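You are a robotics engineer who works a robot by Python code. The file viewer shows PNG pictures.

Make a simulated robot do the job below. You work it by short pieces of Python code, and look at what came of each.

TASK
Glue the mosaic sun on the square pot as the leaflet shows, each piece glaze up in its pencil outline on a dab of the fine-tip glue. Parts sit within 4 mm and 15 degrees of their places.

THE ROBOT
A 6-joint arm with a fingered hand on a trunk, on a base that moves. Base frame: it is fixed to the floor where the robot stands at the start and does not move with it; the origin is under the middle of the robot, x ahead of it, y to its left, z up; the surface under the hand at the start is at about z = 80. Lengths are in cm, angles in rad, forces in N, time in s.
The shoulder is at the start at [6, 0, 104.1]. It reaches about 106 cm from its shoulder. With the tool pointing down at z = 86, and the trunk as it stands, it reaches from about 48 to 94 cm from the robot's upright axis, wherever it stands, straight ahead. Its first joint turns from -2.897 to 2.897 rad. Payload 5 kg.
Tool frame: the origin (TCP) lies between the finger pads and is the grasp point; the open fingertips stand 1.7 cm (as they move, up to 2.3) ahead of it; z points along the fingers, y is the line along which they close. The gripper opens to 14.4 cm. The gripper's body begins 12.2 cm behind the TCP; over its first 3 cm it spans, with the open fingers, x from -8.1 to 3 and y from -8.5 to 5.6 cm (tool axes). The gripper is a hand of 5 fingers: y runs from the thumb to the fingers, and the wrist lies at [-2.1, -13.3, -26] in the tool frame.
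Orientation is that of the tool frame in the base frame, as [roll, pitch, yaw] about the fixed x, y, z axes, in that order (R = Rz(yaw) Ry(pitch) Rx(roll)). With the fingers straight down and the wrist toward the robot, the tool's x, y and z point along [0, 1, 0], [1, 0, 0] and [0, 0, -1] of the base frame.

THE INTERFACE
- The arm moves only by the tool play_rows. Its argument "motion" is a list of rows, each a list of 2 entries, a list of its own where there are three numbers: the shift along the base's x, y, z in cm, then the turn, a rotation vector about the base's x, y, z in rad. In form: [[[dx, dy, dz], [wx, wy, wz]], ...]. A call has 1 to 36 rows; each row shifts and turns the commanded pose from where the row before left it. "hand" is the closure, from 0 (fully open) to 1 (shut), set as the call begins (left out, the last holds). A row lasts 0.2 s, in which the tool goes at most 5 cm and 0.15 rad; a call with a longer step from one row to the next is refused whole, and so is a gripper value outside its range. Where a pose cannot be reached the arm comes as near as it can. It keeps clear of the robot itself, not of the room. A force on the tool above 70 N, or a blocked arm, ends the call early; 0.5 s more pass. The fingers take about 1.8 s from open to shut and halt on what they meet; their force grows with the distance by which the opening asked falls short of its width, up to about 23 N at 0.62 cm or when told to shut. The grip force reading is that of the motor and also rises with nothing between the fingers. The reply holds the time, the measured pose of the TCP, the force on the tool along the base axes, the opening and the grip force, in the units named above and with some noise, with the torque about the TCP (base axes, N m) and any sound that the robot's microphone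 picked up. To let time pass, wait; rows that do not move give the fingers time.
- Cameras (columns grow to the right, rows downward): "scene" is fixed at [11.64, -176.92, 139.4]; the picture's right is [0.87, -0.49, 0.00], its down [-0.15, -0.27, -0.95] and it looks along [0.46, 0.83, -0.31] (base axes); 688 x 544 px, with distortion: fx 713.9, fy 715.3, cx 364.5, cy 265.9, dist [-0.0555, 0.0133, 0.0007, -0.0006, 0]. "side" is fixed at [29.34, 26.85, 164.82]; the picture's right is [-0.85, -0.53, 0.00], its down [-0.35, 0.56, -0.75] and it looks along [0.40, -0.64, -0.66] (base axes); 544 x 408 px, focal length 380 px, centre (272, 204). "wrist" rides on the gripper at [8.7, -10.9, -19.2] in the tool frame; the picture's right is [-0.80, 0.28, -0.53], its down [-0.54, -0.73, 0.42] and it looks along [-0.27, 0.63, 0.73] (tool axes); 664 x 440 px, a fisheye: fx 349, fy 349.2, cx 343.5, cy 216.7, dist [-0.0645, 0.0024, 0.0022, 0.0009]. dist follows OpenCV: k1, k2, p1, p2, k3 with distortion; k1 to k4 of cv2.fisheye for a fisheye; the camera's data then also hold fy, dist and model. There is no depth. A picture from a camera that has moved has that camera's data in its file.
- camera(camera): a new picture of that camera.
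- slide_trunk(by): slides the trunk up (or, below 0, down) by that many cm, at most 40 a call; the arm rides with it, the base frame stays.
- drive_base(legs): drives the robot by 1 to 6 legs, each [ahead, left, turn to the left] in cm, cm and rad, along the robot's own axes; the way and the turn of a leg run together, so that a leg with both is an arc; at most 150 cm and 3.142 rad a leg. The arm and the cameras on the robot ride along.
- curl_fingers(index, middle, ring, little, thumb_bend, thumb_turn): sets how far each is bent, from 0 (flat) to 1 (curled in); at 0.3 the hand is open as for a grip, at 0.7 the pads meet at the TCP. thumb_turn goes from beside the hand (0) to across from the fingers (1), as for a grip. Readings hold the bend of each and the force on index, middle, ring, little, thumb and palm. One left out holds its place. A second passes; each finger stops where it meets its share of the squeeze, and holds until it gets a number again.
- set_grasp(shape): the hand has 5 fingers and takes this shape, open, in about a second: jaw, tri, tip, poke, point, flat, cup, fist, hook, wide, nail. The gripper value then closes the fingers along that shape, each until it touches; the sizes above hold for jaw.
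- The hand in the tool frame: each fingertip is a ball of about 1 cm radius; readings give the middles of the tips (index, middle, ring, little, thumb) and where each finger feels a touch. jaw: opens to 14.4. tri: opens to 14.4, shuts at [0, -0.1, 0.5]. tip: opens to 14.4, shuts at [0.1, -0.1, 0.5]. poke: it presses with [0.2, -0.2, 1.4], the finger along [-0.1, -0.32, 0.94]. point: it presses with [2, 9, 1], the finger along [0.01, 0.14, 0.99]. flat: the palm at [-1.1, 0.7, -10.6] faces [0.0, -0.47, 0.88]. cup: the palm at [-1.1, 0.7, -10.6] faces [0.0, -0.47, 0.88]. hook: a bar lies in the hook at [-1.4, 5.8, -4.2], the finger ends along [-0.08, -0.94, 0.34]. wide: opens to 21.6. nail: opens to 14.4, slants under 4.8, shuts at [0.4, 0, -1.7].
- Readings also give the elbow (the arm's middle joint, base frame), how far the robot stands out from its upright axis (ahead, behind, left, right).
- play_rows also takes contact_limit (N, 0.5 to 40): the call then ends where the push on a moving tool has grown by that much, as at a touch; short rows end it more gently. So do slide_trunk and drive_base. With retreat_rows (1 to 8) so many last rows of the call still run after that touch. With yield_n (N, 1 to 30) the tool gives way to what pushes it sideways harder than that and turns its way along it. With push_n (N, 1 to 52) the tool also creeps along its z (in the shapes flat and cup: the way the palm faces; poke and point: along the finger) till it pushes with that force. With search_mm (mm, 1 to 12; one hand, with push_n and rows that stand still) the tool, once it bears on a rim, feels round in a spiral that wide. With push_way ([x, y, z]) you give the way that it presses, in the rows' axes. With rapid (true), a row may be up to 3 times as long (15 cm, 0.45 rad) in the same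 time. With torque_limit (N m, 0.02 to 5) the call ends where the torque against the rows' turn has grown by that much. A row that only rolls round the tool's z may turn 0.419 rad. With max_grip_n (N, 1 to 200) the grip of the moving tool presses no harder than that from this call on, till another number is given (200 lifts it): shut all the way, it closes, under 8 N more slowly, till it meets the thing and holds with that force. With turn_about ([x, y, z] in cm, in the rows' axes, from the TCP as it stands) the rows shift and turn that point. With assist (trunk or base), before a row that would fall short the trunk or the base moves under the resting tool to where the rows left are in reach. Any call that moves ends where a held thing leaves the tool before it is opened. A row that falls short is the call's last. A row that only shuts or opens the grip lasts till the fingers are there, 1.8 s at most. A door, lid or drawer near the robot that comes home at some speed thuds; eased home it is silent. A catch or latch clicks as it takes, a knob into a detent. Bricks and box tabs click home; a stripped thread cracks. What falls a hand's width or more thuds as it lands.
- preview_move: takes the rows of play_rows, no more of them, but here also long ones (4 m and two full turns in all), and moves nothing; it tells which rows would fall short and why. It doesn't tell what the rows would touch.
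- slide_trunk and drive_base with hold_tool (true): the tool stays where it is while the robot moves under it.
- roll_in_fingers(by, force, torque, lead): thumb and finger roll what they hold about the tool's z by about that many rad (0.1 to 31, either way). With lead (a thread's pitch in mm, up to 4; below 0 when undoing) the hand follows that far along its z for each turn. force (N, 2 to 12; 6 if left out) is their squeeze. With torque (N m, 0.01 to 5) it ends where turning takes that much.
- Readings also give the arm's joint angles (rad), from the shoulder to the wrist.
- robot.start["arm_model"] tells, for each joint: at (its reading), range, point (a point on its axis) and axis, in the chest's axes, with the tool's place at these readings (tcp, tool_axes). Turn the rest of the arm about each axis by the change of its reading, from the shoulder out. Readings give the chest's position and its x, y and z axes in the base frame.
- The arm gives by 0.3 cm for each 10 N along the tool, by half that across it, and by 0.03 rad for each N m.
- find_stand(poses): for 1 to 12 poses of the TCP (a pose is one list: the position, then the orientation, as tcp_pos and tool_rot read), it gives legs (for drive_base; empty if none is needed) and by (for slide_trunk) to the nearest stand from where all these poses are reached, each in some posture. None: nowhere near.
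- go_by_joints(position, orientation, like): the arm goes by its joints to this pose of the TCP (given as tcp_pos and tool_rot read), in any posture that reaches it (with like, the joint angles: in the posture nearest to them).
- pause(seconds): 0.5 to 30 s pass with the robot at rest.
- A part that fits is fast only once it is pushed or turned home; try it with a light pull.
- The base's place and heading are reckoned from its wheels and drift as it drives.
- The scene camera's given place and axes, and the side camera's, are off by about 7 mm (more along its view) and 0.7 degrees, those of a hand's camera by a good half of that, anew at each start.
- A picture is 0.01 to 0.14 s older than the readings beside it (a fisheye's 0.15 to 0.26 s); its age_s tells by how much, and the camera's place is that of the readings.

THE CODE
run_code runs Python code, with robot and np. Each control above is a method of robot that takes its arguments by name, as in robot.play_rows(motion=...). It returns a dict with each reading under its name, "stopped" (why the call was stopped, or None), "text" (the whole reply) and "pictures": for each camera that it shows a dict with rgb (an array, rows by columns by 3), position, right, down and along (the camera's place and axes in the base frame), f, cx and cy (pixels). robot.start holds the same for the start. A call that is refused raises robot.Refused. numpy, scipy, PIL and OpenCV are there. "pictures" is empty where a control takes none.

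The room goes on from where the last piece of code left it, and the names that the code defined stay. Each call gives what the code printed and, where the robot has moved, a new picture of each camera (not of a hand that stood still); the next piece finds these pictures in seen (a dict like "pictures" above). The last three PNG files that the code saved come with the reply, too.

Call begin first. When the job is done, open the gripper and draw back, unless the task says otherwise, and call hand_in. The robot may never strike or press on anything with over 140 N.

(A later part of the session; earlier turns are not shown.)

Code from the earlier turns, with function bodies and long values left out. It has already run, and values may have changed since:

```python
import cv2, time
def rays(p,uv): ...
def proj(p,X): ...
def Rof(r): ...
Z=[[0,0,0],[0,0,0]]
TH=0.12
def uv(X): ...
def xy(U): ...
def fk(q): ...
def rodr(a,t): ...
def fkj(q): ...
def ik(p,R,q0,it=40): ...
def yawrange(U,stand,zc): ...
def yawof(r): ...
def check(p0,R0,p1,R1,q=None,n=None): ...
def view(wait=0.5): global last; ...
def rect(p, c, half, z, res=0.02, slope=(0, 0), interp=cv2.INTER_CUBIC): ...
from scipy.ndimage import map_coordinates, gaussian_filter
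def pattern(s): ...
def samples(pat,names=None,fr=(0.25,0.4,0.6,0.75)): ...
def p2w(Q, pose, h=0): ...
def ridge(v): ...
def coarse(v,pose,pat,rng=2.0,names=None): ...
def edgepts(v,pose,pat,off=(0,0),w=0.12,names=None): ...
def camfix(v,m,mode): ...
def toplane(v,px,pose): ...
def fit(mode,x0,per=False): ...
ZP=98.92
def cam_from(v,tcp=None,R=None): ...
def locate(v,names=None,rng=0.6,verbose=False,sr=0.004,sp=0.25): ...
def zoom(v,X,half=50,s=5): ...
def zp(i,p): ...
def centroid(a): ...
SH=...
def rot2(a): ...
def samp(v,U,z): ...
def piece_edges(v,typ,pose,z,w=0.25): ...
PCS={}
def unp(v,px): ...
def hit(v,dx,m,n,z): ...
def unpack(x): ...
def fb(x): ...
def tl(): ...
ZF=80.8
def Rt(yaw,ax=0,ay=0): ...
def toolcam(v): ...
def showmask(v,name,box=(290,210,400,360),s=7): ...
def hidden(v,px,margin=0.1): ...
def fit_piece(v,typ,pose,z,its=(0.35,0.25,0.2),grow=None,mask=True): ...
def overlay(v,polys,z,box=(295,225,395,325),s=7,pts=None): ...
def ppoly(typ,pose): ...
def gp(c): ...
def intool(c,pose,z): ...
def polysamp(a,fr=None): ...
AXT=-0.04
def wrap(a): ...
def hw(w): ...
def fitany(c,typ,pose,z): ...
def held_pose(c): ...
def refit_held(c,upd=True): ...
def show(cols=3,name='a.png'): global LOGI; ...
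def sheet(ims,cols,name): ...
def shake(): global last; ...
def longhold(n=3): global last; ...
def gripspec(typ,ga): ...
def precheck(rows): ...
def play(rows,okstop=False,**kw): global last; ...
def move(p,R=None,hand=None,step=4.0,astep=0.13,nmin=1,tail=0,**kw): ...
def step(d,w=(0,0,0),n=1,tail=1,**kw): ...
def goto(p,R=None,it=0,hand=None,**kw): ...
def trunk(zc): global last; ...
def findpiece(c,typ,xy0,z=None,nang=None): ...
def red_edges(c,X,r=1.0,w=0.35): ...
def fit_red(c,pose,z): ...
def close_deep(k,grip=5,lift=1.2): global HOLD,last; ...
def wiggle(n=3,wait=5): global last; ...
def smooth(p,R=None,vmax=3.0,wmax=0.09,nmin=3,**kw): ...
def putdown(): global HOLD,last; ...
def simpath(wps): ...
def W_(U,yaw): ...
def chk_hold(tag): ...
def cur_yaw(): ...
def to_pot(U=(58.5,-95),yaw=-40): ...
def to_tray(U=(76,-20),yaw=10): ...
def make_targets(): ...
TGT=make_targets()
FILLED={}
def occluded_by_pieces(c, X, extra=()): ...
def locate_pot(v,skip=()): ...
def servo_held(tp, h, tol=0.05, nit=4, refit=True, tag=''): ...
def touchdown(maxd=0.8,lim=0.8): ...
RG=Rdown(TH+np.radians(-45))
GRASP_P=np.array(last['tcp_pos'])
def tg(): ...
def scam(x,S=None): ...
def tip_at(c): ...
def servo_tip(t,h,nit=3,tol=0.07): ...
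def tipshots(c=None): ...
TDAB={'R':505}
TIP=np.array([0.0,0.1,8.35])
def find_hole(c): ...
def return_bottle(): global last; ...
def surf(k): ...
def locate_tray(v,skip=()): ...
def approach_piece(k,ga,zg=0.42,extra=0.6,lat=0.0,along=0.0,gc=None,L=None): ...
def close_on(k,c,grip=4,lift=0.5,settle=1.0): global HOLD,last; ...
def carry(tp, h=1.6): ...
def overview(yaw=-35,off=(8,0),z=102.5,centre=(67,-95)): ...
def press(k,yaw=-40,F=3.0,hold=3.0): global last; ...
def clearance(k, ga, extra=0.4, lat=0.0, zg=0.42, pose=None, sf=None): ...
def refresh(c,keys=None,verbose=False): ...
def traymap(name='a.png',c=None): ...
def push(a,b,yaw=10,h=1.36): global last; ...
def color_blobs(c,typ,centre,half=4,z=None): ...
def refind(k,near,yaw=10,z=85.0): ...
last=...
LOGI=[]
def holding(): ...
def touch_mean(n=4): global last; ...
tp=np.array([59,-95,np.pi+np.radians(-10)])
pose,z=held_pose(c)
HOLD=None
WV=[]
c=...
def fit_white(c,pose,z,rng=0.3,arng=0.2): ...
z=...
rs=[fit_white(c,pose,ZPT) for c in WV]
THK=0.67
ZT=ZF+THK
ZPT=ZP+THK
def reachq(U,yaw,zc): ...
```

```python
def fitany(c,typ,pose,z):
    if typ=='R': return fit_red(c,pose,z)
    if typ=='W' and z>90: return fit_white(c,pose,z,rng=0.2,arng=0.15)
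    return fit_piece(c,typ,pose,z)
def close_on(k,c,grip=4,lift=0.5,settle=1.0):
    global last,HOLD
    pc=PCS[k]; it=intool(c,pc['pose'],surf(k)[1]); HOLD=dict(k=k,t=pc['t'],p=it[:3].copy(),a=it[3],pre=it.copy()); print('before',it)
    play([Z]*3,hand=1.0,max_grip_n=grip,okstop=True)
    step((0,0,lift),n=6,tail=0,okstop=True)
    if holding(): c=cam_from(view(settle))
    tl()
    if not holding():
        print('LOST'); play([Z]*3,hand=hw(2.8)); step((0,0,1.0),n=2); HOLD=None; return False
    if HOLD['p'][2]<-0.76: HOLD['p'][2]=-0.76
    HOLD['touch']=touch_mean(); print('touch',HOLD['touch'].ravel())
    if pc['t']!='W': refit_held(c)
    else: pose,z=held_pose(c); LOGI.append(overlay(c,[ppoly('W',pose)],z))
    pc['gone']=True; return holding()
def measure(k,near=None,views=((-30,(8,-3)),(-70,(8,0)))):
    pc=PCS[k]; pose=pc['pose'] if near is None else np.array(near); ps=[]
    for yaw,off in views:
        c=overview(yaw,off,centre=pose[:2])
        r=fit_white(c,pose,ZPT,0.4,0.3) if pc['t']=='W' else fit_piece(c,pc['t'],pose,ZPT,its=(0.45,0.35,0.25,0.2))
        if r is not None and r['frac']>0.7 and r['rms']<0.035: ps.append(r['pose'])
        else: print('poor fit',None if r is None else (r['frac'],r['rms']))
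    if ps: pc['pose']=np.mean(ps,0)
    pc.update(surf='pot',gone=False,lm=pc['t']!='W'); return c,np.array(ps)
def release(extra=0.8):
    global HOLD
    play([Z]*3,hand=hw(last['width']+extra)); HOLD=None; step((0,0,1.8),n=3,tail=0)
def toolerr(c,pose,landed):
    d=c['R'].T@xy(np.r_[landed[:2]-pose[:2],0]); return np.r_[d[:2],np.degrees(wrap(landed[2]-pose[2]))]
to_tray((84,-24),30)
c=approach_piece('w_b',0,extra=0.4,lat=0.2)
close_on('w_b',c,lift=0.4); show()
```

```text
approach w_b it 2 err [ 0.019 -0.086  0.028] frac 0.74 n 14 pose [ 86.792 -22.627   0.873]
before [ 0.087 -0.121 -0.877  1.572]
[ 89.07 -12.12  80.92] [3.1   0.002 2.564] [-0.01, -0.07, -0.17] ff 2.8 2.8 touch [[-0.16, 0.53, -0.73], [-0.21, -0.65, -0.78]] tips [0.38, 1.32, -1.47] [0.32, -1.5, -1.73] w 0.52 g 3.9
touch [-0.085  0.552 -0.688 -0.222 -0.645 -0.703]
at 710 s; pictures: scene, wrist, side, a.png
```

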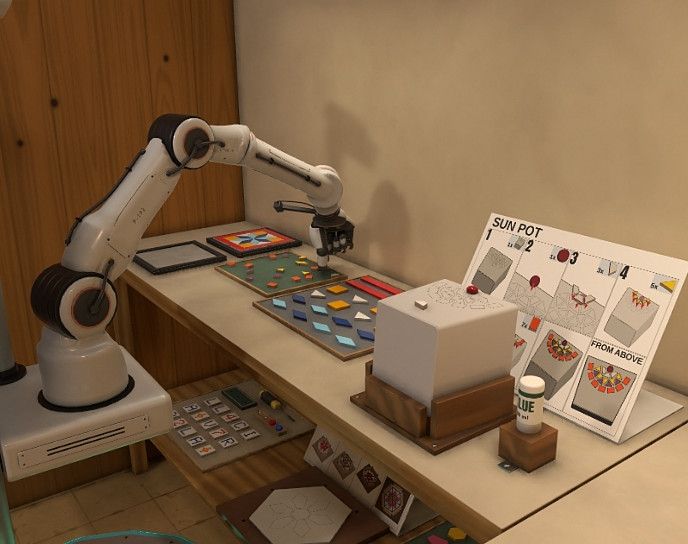

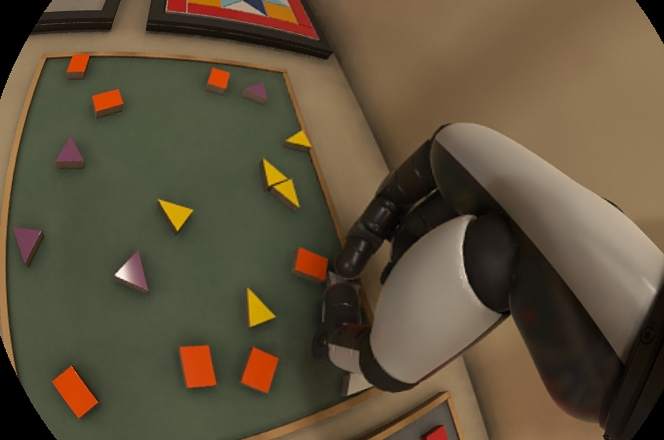

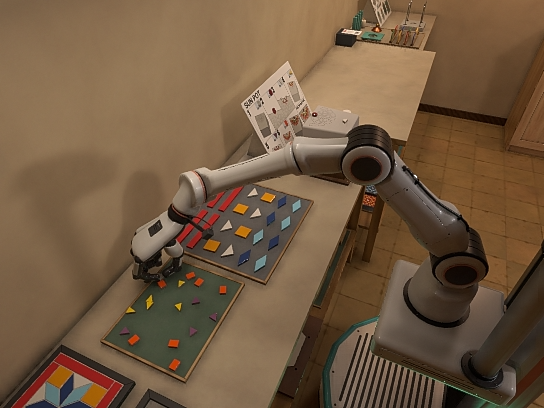

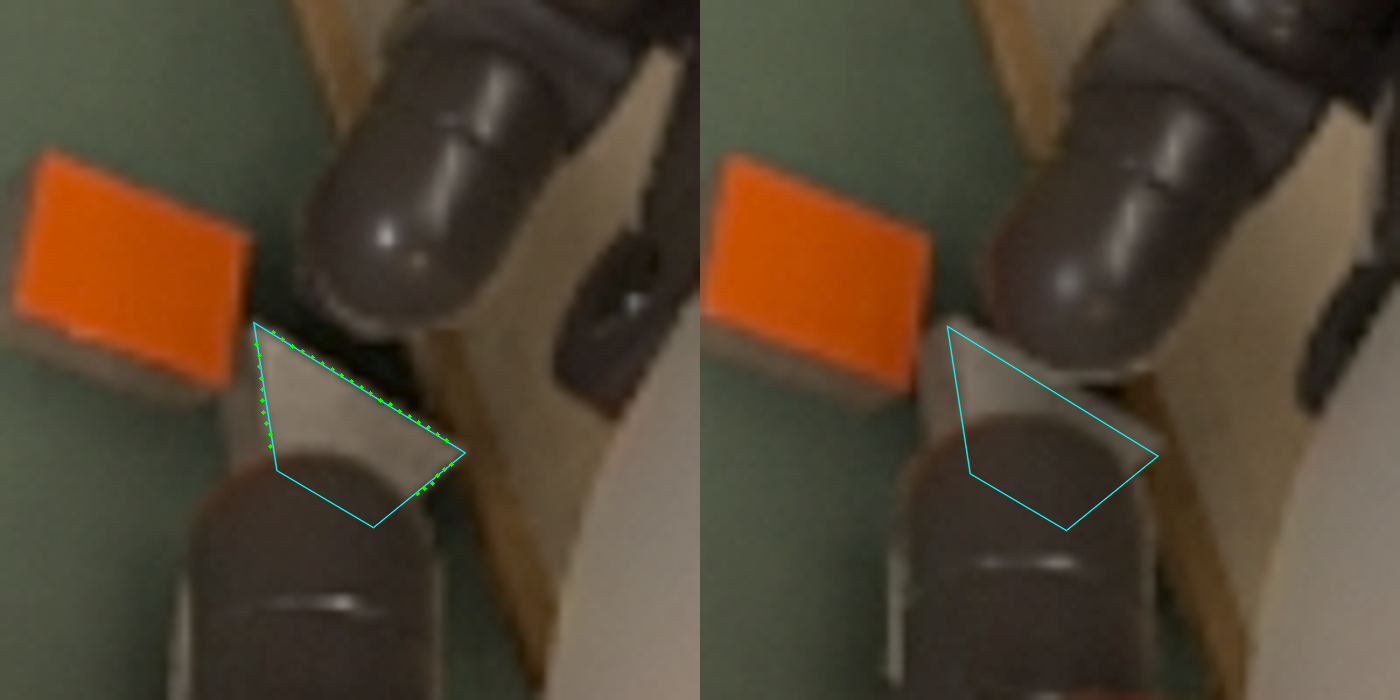

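```python
def touch_y():
    T=touch_mean(5); d=np.array([np.sin(HOLD['a']),np.cos(HOLD['a'])])  # tool y in the piece frame is (sin a, cos a)
    a=SH[HOLD['t']]@np.array([np.sign(d[0]) if abs(d[0])>0.7 else 0,np.sign(d[1]) if abs(d[0])<=0.7 else 0])
    y=(T[0,1]+T[1,1])/2-(a.max()+a.min())/2; print('touch',T.ravel(),'y',round(y,3),'was',round(HOLD['p'][1],3)); return y
def tilt_to(ax):
    R=Rt(yawof(last),ax); p=np.array(last['tcp_pos'])+Rof(last)@HOLD['p']; smooth(p-R@HOLD['p'],R,nmin=3)
to_pot((59.5,-100),-20)
tp=np.array([59.3,-99.7,np.radians(-15)])
carry(tp,1.0); tilt_to(0.05); HOLD['p'][1]=touch_y()
c=servo_held(tp,0.45,refit=False,tag='hover'); pose,z=held_pose(c); LOGI.append(overlay(c,[ppoly('W',pose)],z)); c0=c
release(); c,ps=measure('w_b',pose); print(ps,'err(tool x,y,deg)',toolerr(c0,pose,PCS['w_b']['pose']))
show(); sheet([rect(c,(63.5,-95),(9,9),ZPT,0.025)],1,'b.png')
```

```text
touch [-0.184  0.606 -0.574 -0.214 -0.698 -0.71 ] y 0.034 was -0.121
hover servo it 4 err [-0.015 -0.019  0.046] -0.2 n (254, 0) hold [ 0.087  0.034 -0.76 ] 1.572
[[ 59.215 -99.718  -0.221]
 [ 59.252 -99.718  -0.233]] err(tool x,y,deg) [-0.057 -0.069  1.79 ]
at 740 s; pictures: scene, wrist, side, a.png, b.png
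```

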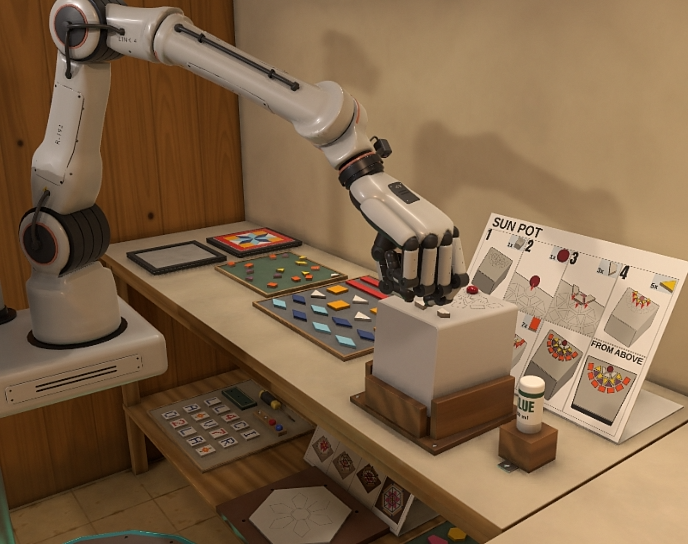

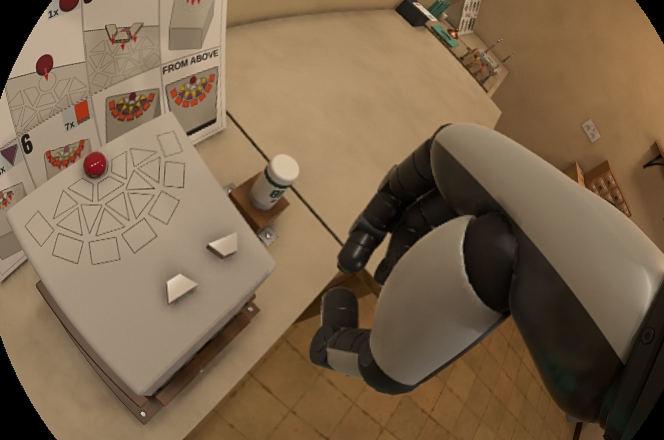

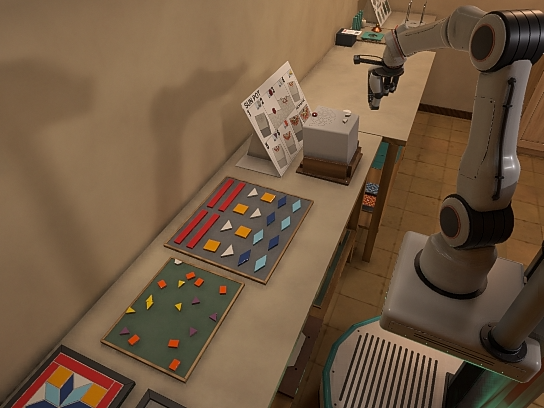

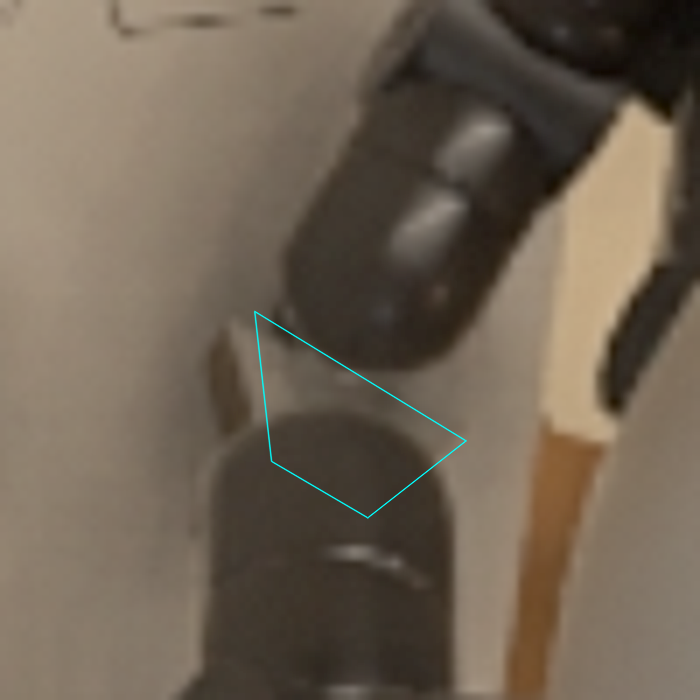

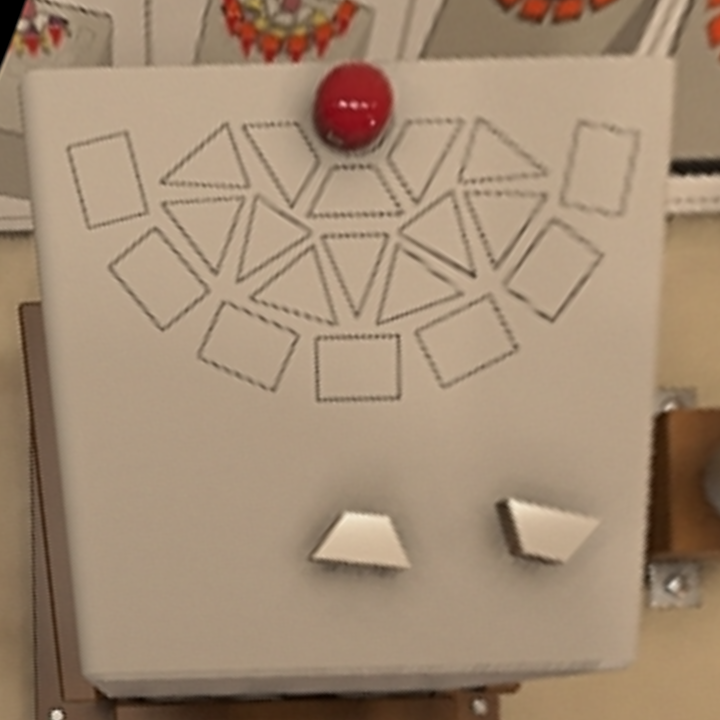

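```python
to_tray((84,-40),10)
c=locate_tray(view()); sheet([rect(c,(84.5,-31.5),(5,7),ZT,0.02)],1,'a.png')
print(reachq([85.8,-28.9,81],88,96),reachq([85.8,-28.9,84.5],88,96),clearance('w_r',np.pi,0.4,0.2))
```

```text
(np.float64(0.0), np.float64(0.97), np.float64(1.5)) (np.float64(0.0), np.float64(0.92), np.float64(1.57)) (9, None)
at 749 s; pictures: scene, wrist, side, a.png
```

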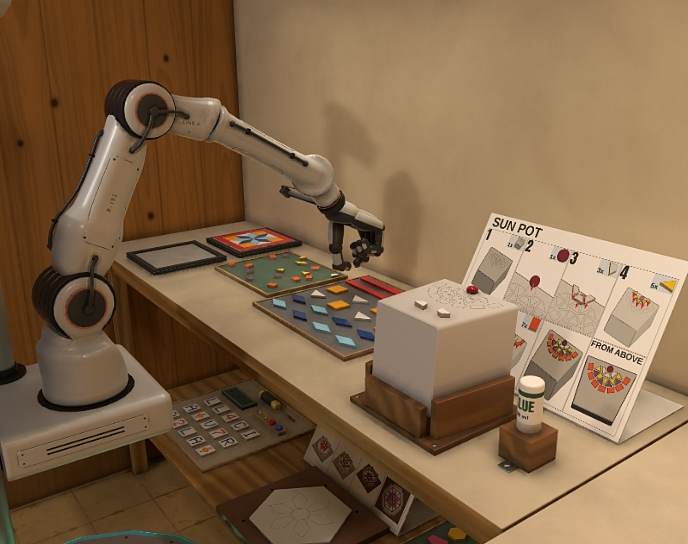

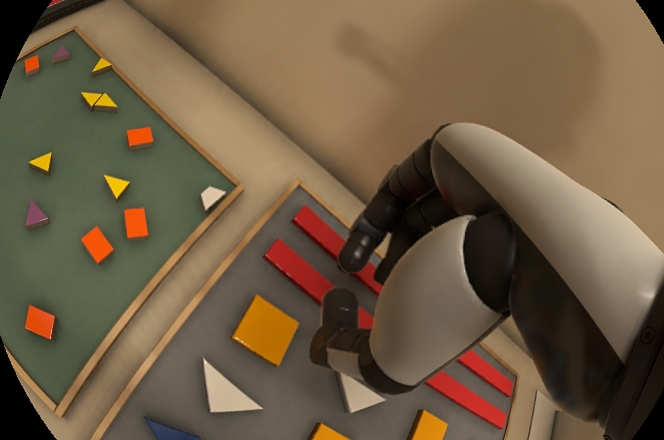

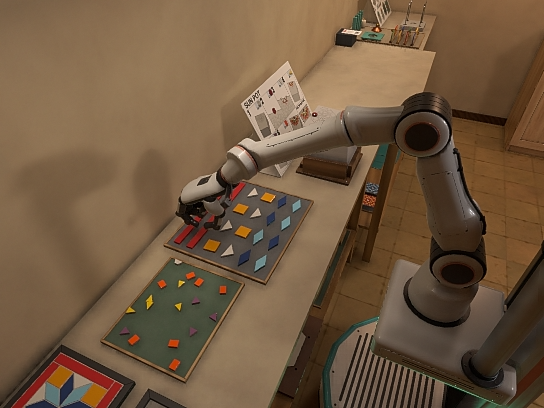

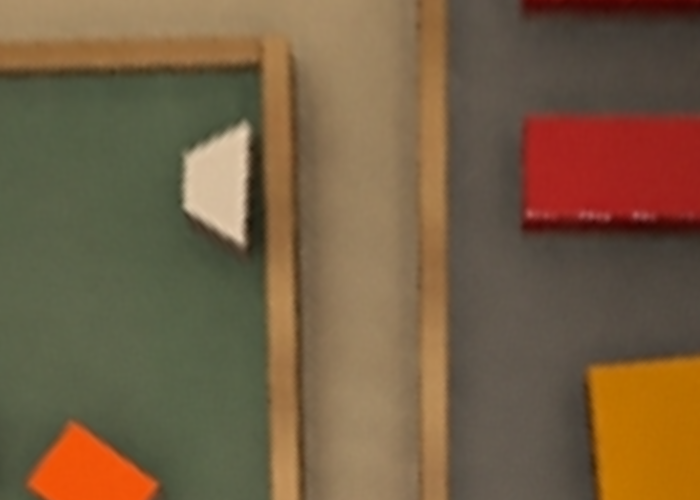

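```python
def white_hold():
    HOLD['p'][1]=touch_y()-0.06; HOLD['p'][0]=HOLD['pre'][0]-0.07; HOLD['a']=HOLD['pre'][3]-0.05
smooth(*W_((83,-30,86),50),vmax=4.8,wmax=0.14)
c=approach_piece('w_r',np.pi,extra=0.4,lat=0.2)
if close_on('w_r',c,lift=0.5):
    to_pot((59.5,-90.5),-20)
    tp=np.array([59.3,-90.5,np.radians(165)])
    carry(tp,1.0); white_hold()
    c=servo_held(tp,0.45,refit=False,tag='hover'); pose,z=held_pose(c); LOGI.append(overlay(c,[ppoly('W',pose)],z)); c0=c
    release(); c,ps=measure('w_r',pose); print(ps,'err(tool x,y,deg)',toolerr(c0,pose,PCS['w_r']['pose']))
show()
```

```text
approach w_r it 1 err [ 0.036 -0.013 -0.013] frac 0.49 n 10 pose [ 85.827 -28.902  -1.631]
before [ 0.118 -0.239 -0.842 -1.55 ]
[ 88.75 -18.07  81.05] [ 3.098 -0.001 -3.061] [0.05, -0.06, 0.1] ff 3.0 3.0 touch [[-0.03, 0.49, -0.8], [-0.17, -0.67, -0.77]] tips [0.45, 1.17, -1.64] [0.37, -1.64, -1.87] w 0.55 g 3.9
touch [-0.075  0.507 -0.82  -0.14  -0.693 -0.7  ]
touch [-0.206  0.604 -0.712 -0.216 -0.6   -0.702] y -0.078 was -0.239
hover servo it 4 err [0.004 0.042 0.045] -0.3 n (63, 0) hold [ 0.048 -0.138 -0.76 ] -1.6
[[ 59.196 -90.58    2.923]
 [ 59.196 -90.58    2.936]] err(tool x,y,deg) [-0.064 -0.085  2.507]
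at 794 s; pictures: scene, wrist, side, a.png
```

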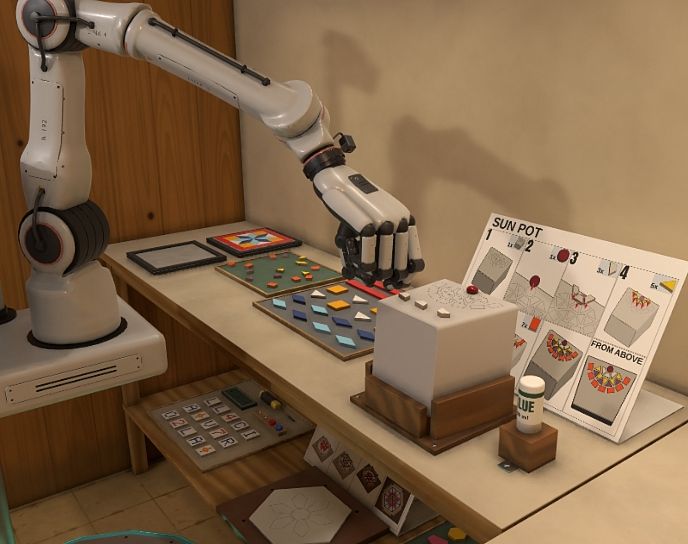

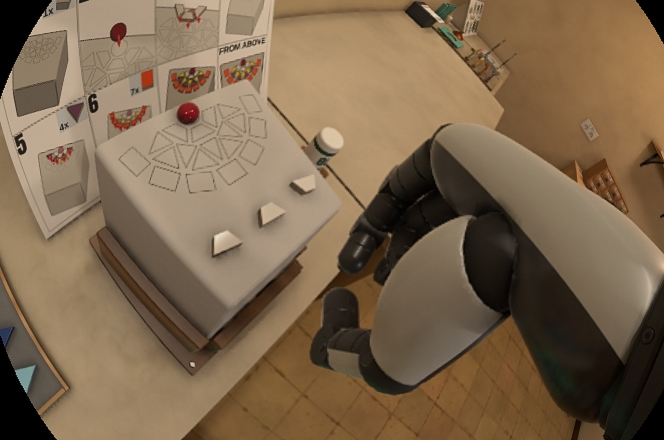

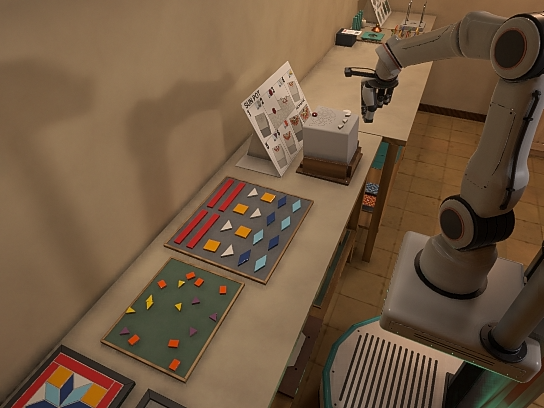

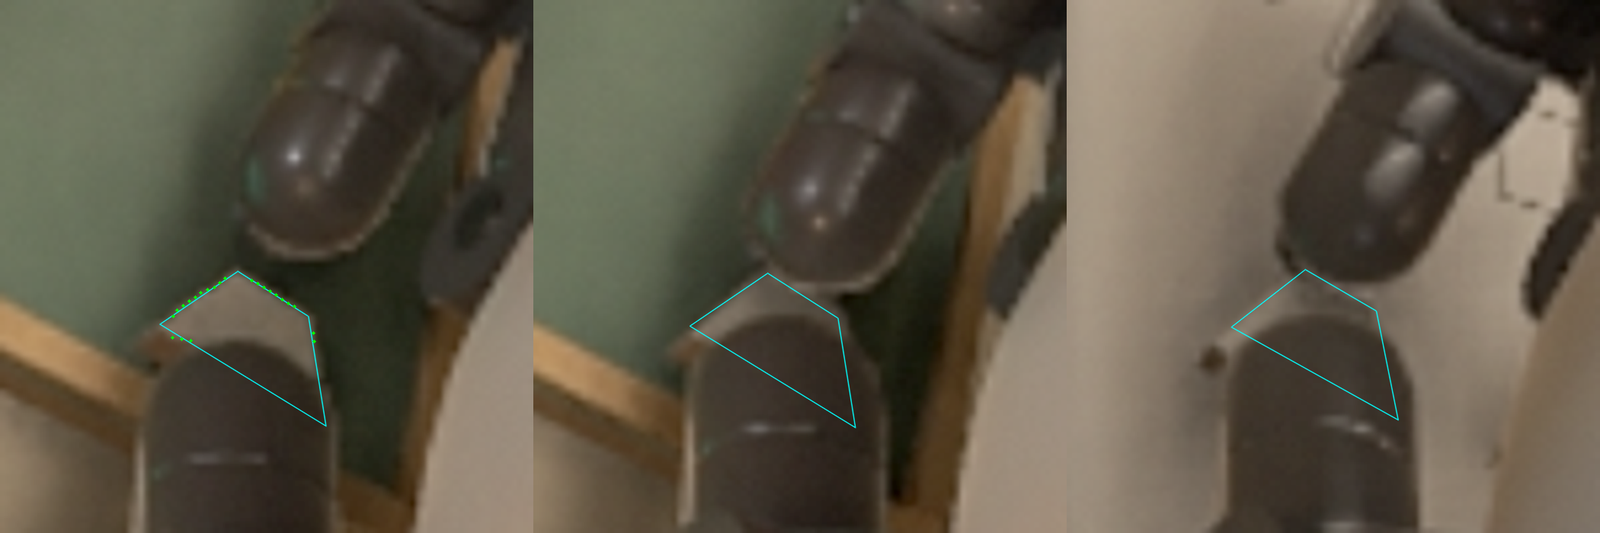

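```python
def take_bottle():
    global last
    p=np.array(last['tcp_pos'])
    if p[2]<103: move(np.r_[p[:2],103.5],nmin=2)
    smooth(np.r_[GRASP_P[:2],104],RG,vmax=4.8,wmax=0.14)
    last=robot.set_grasp(shape='tri'); play([Z]*3,hand=hw(6.0))
    smooth(GRASP_P+[0,0,0.0],RG,vmax=3.5)
    if np.linalg.norm(GRASP_P-last['tcp_pos'])>0.15: move(GRASP_P,RG,tail=1)
    if max(last['finger forces'])>1: tg(); raise RuntimeError('touch at bottle')
    play([Z]*4,hand=1.0,max_grip_n=4)
    if not(2.6<last['width']<3.3 and min(last['finger forces'][i] for i in (0,1,4))>0.8): tg(); raise RuntimeError('odd bottle grip')
    step((0,0,2.4),n=4,tail=0); smooth(np.array(last['tcp_pos'])*[1,1,0]+[0,0,111.3],vmax=4.5)
def see_tip(c):
    global TIP
    tc=toolcam(c); p=proj(tc,TIP)[0]; g=gaussian_filter(c['rgb'].astype(float).mean(2),0.7); hp=g/gaussian_filter(g,3)
    x0,y0=int(round(p[0])),int(round(p[1])); sub=hp[y0-5:y0+6,x0-5:x0+6]; j,i=np.unravel_index(sub.argmin(),sub.shape)
    if sub.min()>0.8: print('tip not seen',round(sub.min(),2)); return False
    w=np.clip(0.9-hp[y0-5+j-2:y0-5+j+3,x0-5+i-2:x0-5+i+3],0,None); yy,xx=np.mgrid[-2:3,-2:3]
    px=np.array([x0-5+i+(w*xx).sum()/w.sum(),y0-5+j+(w*yy).sum()/w.sum()]); d=rays(tc,px)[0]; X=tc['position']+d*(8.2-tc['position'][2])/d[2]
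    TIP=np.array([X[0],X[1],8.25]); print('tip',TIP,round(sub.min(),2)); return True
DABI=[]
def dab(n,first=True):
    t=TGT[n]
    smooth(xy(np.r_[t[:2],ZP+2.6])-RG@TIP,RG,vmax=4.5)
    if first:
        smooth(xy(np.r_[t[:2],ZP+1.6])-RG@TIP,RG); see_tip(cam_from(view()))
    for i in range(4):
        c=locate_pot(view()); e=np.r_[t[:2],ZP+0.6]-tip_at(c)
        if i>0 and np.linalg.norm(e[:2])<0.08: break
        if i==3: break
        step(xy(e),n=int(np.ceil(np.linalg.norm(e)/0.8)))
    ims=tipshots(c); h0=tip_at(c)[2]-ZP; z0=last['tcp_pos'][2]
    step((0,0,-(h0-0.3)),tail=0)
    play([[[0,0,-0.06],[0,0,0]]]*11,contact_limit=1.0,okstop=True); st=last['stopped']; F=last['force']; dz=last['tcp_pos'][2]-z0
    play([Z]*2); TDAB[n]=last['clock']
    step((0,0,2.4),n=3,tail=0); print('dab',n,'err',e,'tip height at stop',round(h0+dz,2),'stopped',st is not None,'t',TDAB[n])
    c=locate_pot(view()); DABI.append(rect(c,t[:2],2.0,ZP,0.01)); DABI.append(ims[1]); return c
take_bottle(); tg(); dab('W2'); sheet(DABI,2,'a.png'); DABI=[]
```

```text
[  76.43 -106.18   89.9 ] F [0.2, -0.03, 0.3] ff [1.8, 3.5, 0.0, 0.0, 4.0, 0.1] w 2.57 g 3.1 touch [[0.73, 1.63, 0.63], [-0.92, 1.58, 0.6], [-0.06, -1.72, 0.36]]
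Traceback (most recent call last):
  File "code78", line 39, in <module>
    take_bottle(); tg(); dab('W2'); sheet(DABI,2,'a.png'); DABI=[]
    ~~~~~~~~~~~^^
  File "code78", line 12, in take_bottle
    if not(2.6<last['width']<3.3 and min(last['finger forces'][i] for i in (0,1,4))>0.8): tg(); raise RuntimeError('odd bottle grip')
                                                                                                ^^^^^^^^^^^^^^^^^^^^^^^^^^^^^^^^^^^^^
RuntimeError: odd bottle grip
at 806 s; pictures: scene, wrist, side
```

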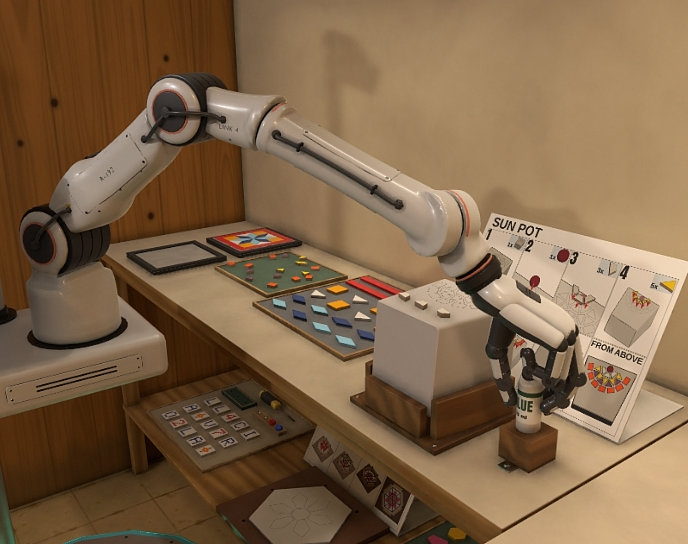

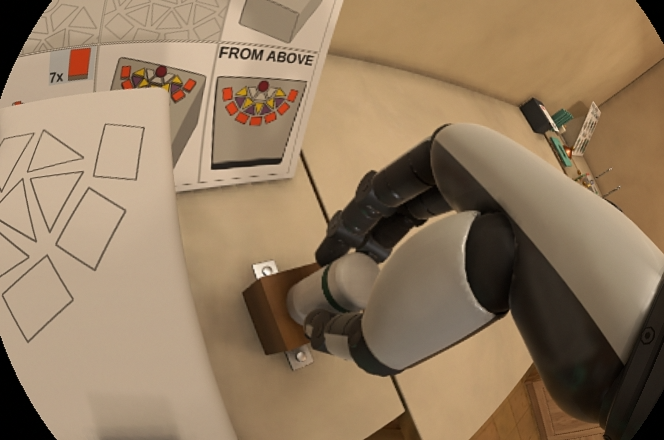

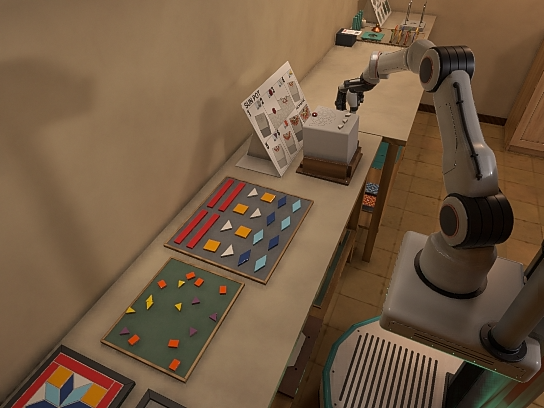

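```python
def lift_bottle():
    step((0,0,2.4),n=4,tail=0); smooth(np.array(last['tcp_pos'])*[1,1,0]+[0,0,111.3],vmax=4.5)
def take_bottle():
    global last
    p=np.array(last['tcp_pos'])
    if p[2]<103: move(np.r_[p[:2],103.5],nmin=2)
    smooth(np.r_[GRASP_P[:2],104],RG,vmax=4.8,wmax=0.14)
    last=robot.set_grasp(shape='tri'); play([Z]*3,hand=hw(6.0))
    smooth(GRASP_P,RG,vmax=3.5)
    if np.linalg.norm(GRASP_P-last['tcp_pos'])>0.15: move(GRASP_P,RG,tail=1)
    if max(last['finger forces'])>1: tg(); raise RuntimeError('touch at bottle')
    play([Z]*4,hand=1.0,max_grip_n=4)
    if not(2.2<last['width']<3.4 and min(last['finger forces'][i] for i in (0,1,4))>0.6): tg(); raise RuntimeError('odd bottle grip')
    lift_bottle()
lift_bottle(); tg(); dab('W2'); sheet(DABI,2,'a.png'); DABI=[]
```

```text
[  76.57 -106.03  110.99] F [-0.4, -0.3, -0.3] ff [2.0, 3.7, 0.0, 0.1, 5.3, 0.0] w 2.63 g 3.7 touch [[0.74, 1.6, 0.67], [-0.9, 1.57, 0.66], [0.04, -1.83, 0.41]]
tip [0.212 0.115 8.25 ] 0.76
dab W2 err [ 0.023 -0.031  0.127] tip height at stop 0.01 stopped True t 818.2
at 820 s; pictures: scene, wrist, side, a.png
```

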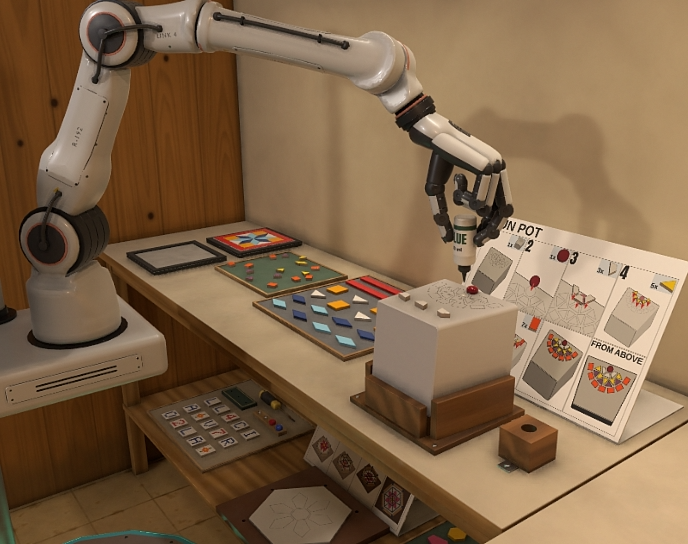

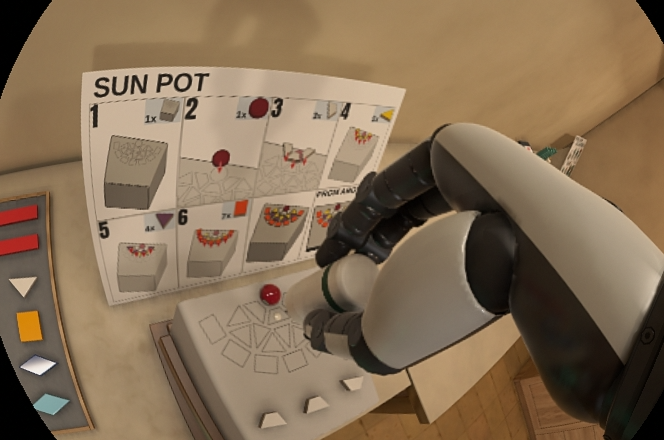

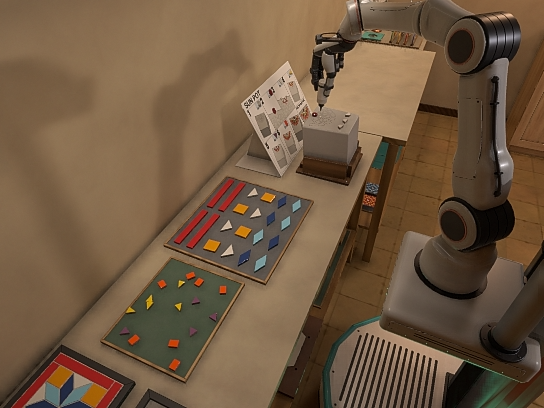

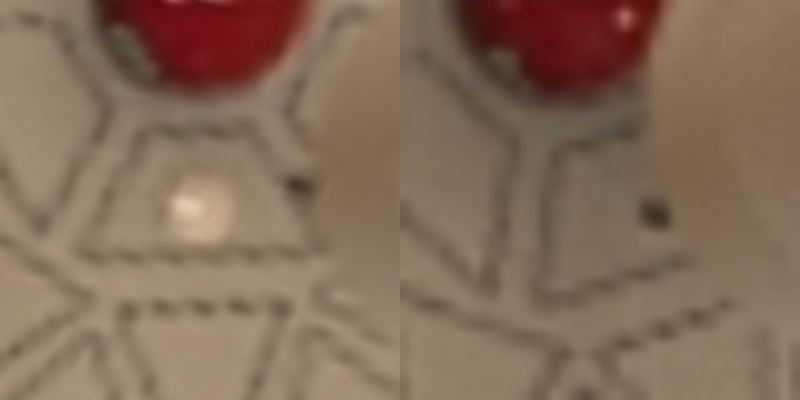

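```python
def return_bottle():
    global last
    p=np.array(last['tcp_pos']); smooth(np.r_[p[:2],111.5],vmax=4,nmin=2)
    smooth(np.r_[GRASP_P[:2],111.5],RG,vmax=4.8,wmax=0.14)
    smooth(np.r_[GRASP_P[:2],GRASP_P[2]+7.5],RG,vmax=4.8)
    for i in range(3):
        c=cam_from(view()); h,a=find_hole(c)
        if h is None or not 2.6<a<4.6: print('hole?',a); raise RuntimeError('hole not seen')
        e=(h-(c['tcp']+c['R']@np.array([TIP[0]*0.8,TIP[1]*0.8,6.5])))[:2]
        if np.linalg.norm(e)<0.12: break
        step(np.r_[e*0.85,0])
    step((0,0,-4.5),n=3,tail=0)
    play([[[0,0,-0.4],[0,0,0]]]*10,contact_limit=2.0,okstop=True); dz=last['tcp_pos'][2]-GRASP_P[2]
    if dz>0.45:
        play([[[0,0,-0.2],[0,0,0]]]*int(dz/0.2+1),contact_limit=3.0,okstop=True); dz=last['tcp_pos'][2]-GRASP_P[2]
    print('bottle seat dz',round(dz,2),'hole err',e)
    if dz>0.45: tg(); raise RuntimeError('bottle not seated')
    play([Z]*3,hand=hw(6.0)); smooth(np.array(last['tcp_pos'])+[0,0,104.5-last['tcp_pos'][2]],vmax=4.5)
    last=robot.set_grasp(shape='nail')
def lower_feel(tp,hmin,refit=False):
    # go down in small steps till something carries the hand, or the underside is hmin above the pot
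    c=cam_from(view()); 
    for i in range(10):
        c=locate_pot(view()); chk_hold('lower'); pose,z=held_pose(c); h=z-ZPT; Fz=last['mean force'][2]; e=tp[:2]-pose[:2]
        print('  h',round(h,2),'Fz',Fz,'e',e,'ff',last['finger forces'][0],last['finger forces'][4])
        if Fz>0.7: step(xy([0.7*e[0],0.7*e[1],0.1])); hmin=h+0.1; continue
        if h<hmin+0.05 and np.linalg.norm(e)<0.06: break
        step(xy([0.8*e[0],0.8*e[1],-np.clip(h-hmin,0,0.15)]))
    return c
return_bottle()
smooth(*W_((60,-97,103),-20),hand=hw(2),vmax=4.8,wmax=0.14)
c=approach_piece('w_c',np.pi,extra=0.4,lat=0.2)
if close_on('w_c',c,lift=0.5):
    tp=TGT['W2']; carry(tp,1.3); white_hold(); c=servo_held(tp,0.7,refit=False,nit=1,tag='hover'); c=lower_feel(tp,0.35)
    pose,z=held_pose(c); LOGI.append(overlay(c,[ppoly('W',pose),(ppoly('W',tp),ZP,(255,0,255))],z))
show(); print(last['clock']-TDAB['W2'])
```

```text
bottle seat dz 0.18 hole err [-0.058  0.003]
approach w_c it 5 err [-0.078 -0.011  0.029] frac 0.45 n (132, 0) pose [ 58.94  -95.081   3.042]
before [ 0.144 -0.298 -0.887 -1.558]
[ 70.27 -87.39  99.16] [ 3.1   -0.006  1.604] [-0.22, -0.3, 0.21] ff 3.6 3.7 touch [[-0.11, 0.61, -0.73], [-0.11, -0.68, -0.71]] tips [0.63, 1.19, -1.54] [0.29, -1.48, -1.75] w 0.52 g 4.0
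touch [-0.103  0.485 -0.693 -0.1   -0.698 -0.72 ]
touch [-0.084  0.552 -0.574 -0.292 -0.686 -0.69 ] y -0.147 was -0.298
hover servo it 1 err [-0.002  0.04  -0.027] -0.2 n (131, 0) hold [ 0.074 -0.207 -0.76 ] -1.608
  h 0.73 Fz -0.23 e [-0.001  0.044] ff 3.8 3.7
  h 0.63 Fz 0.54 e [-0.058  0.011] ff 4.5 4.0
  h 0.58 Fz 1.22 e [ 0.031 -0.015] ff 5.6 4.2
  h 0.65 Fz -0.11 e [ 0.089 -0.072] ff 3.9 3.9
  h 0.63 Fz 0.08 e [ 0.009 -0.053] ff 3.9 3.9
43.5
at 862 s; pictures: scene, wrist, side, a.png
```

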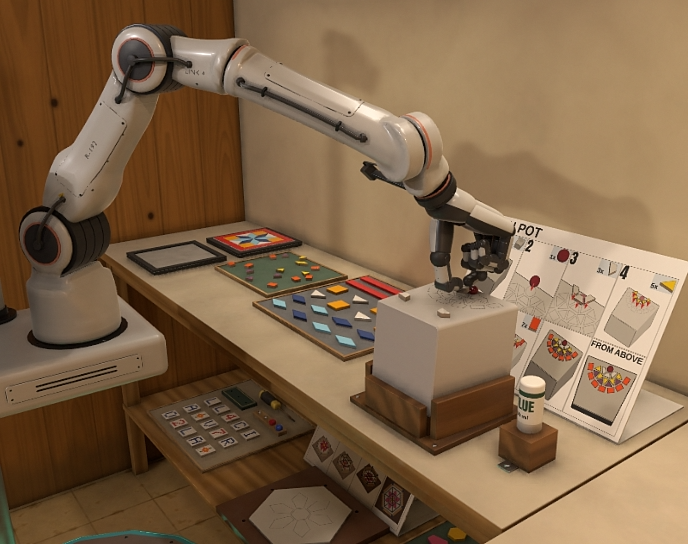

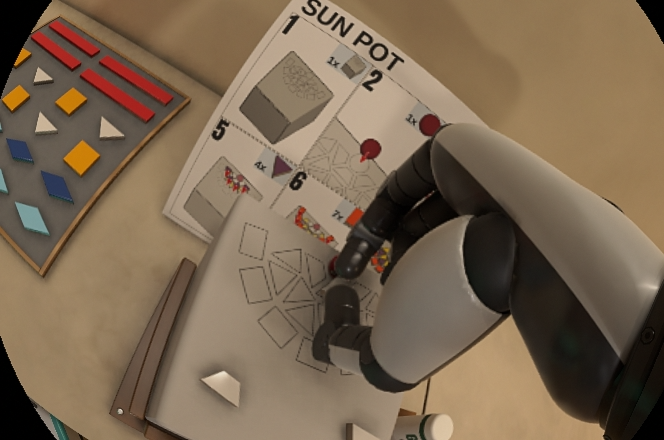

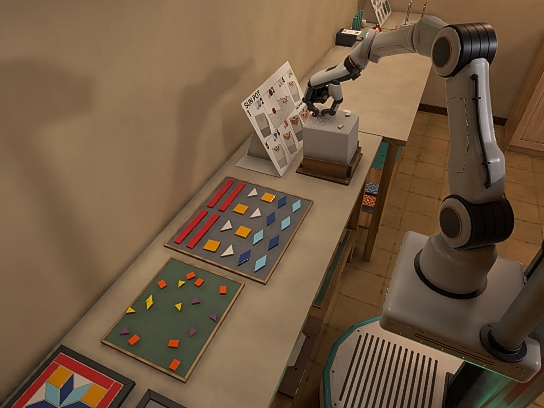

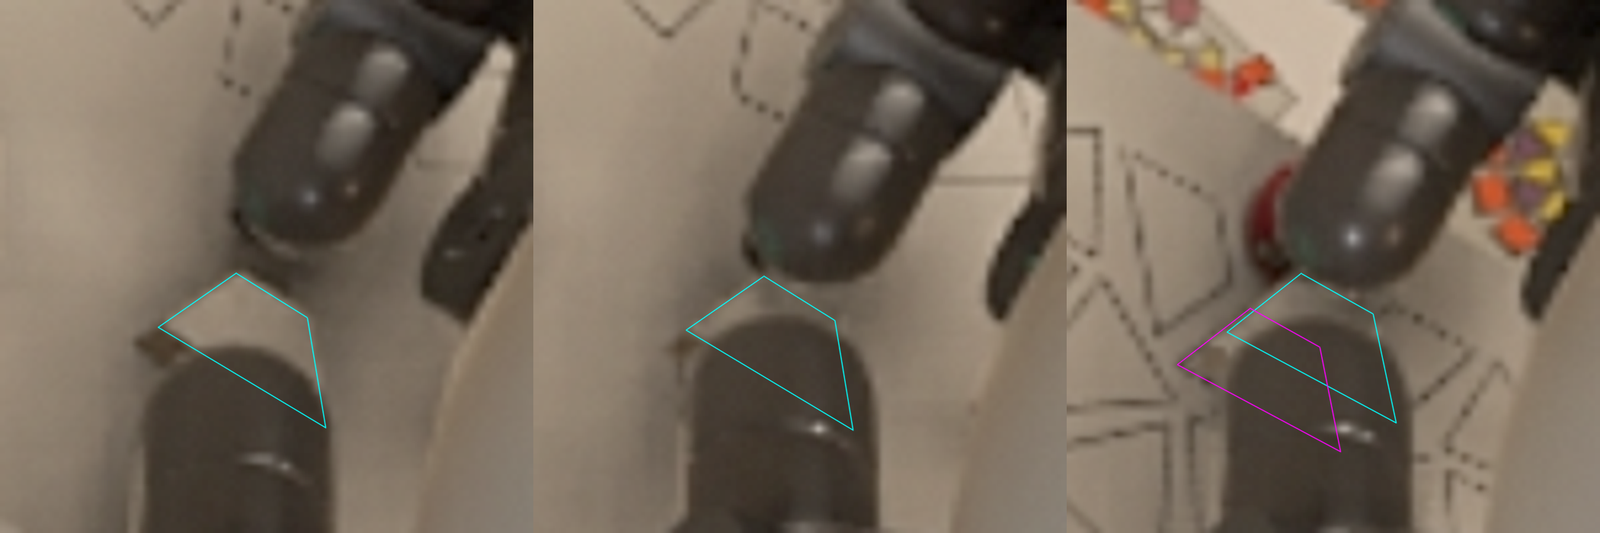

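```python
LOGI=[]
tilt_to(-0.12); c=lower_feel(tp,0.5); pose,z=held_pose(c); c0=c; tl()
release(0.7); FILLED['W2']='w_c'
c,ps=measure('w_c',pose,views=((-20,(8,-5)),)); print(ps,'err vs target',PCS['w_c']['pose'][:2]-tp[:2],np.degrees(wrap(PCS['w_c']['pose'][2]-tp[2])),'tool',toolerr(c0,pose,PCS['w_c']['pose']),last['clock']-TDAB['W2'])
def potview(c,name='a.png',centre=(67,-95),half=(5,8.5),res=0.0125):
    im=rect(c,centre,half,ZPT,res)
    for n,t in TGT.items():
        if n in FILLED:
            pl=ppoly(n[0],t); px=np.c_[(centre[1]+half[1]-pl[:,1])/res-.5,(centre[0]+half[0]-pl[:,0])/res-.5]
            cv2.polylines(im,[np.round(px*16).astype(np.int32)],True,(0,200,255),1,cv2.LINE_AA,4)
    sheet([im],1,name)
potview(c)
```

```text
h 0.7 Fz -0.14 e [0.007 0.073] ff 3.9 3.8
  h 0.51 Fz 0.16 e [-0.031 -0.007] ff 4.2 3.9
[ 79.24 -86.27  99.39] [3.021 0.009 1.674] [-0.32, 0.17, 0.16] ff 4.2 3.9 touch [[-0.11, 0.61, -0.77], [-0.34, -0.68, -0.62]] tips [0.53, 1.28, -1.48] [0.21, -1.6, -1.7] w 0.39 g 4.1
[[ 67.965 -94.984  -3.182]] err vs target [-0.032  0.032] -3.5826698078502788 tool [ 0.024 -0.062 -3.581] 51.19999999999993
at 869 s; pictures: scene, wrist, side, a.png
```

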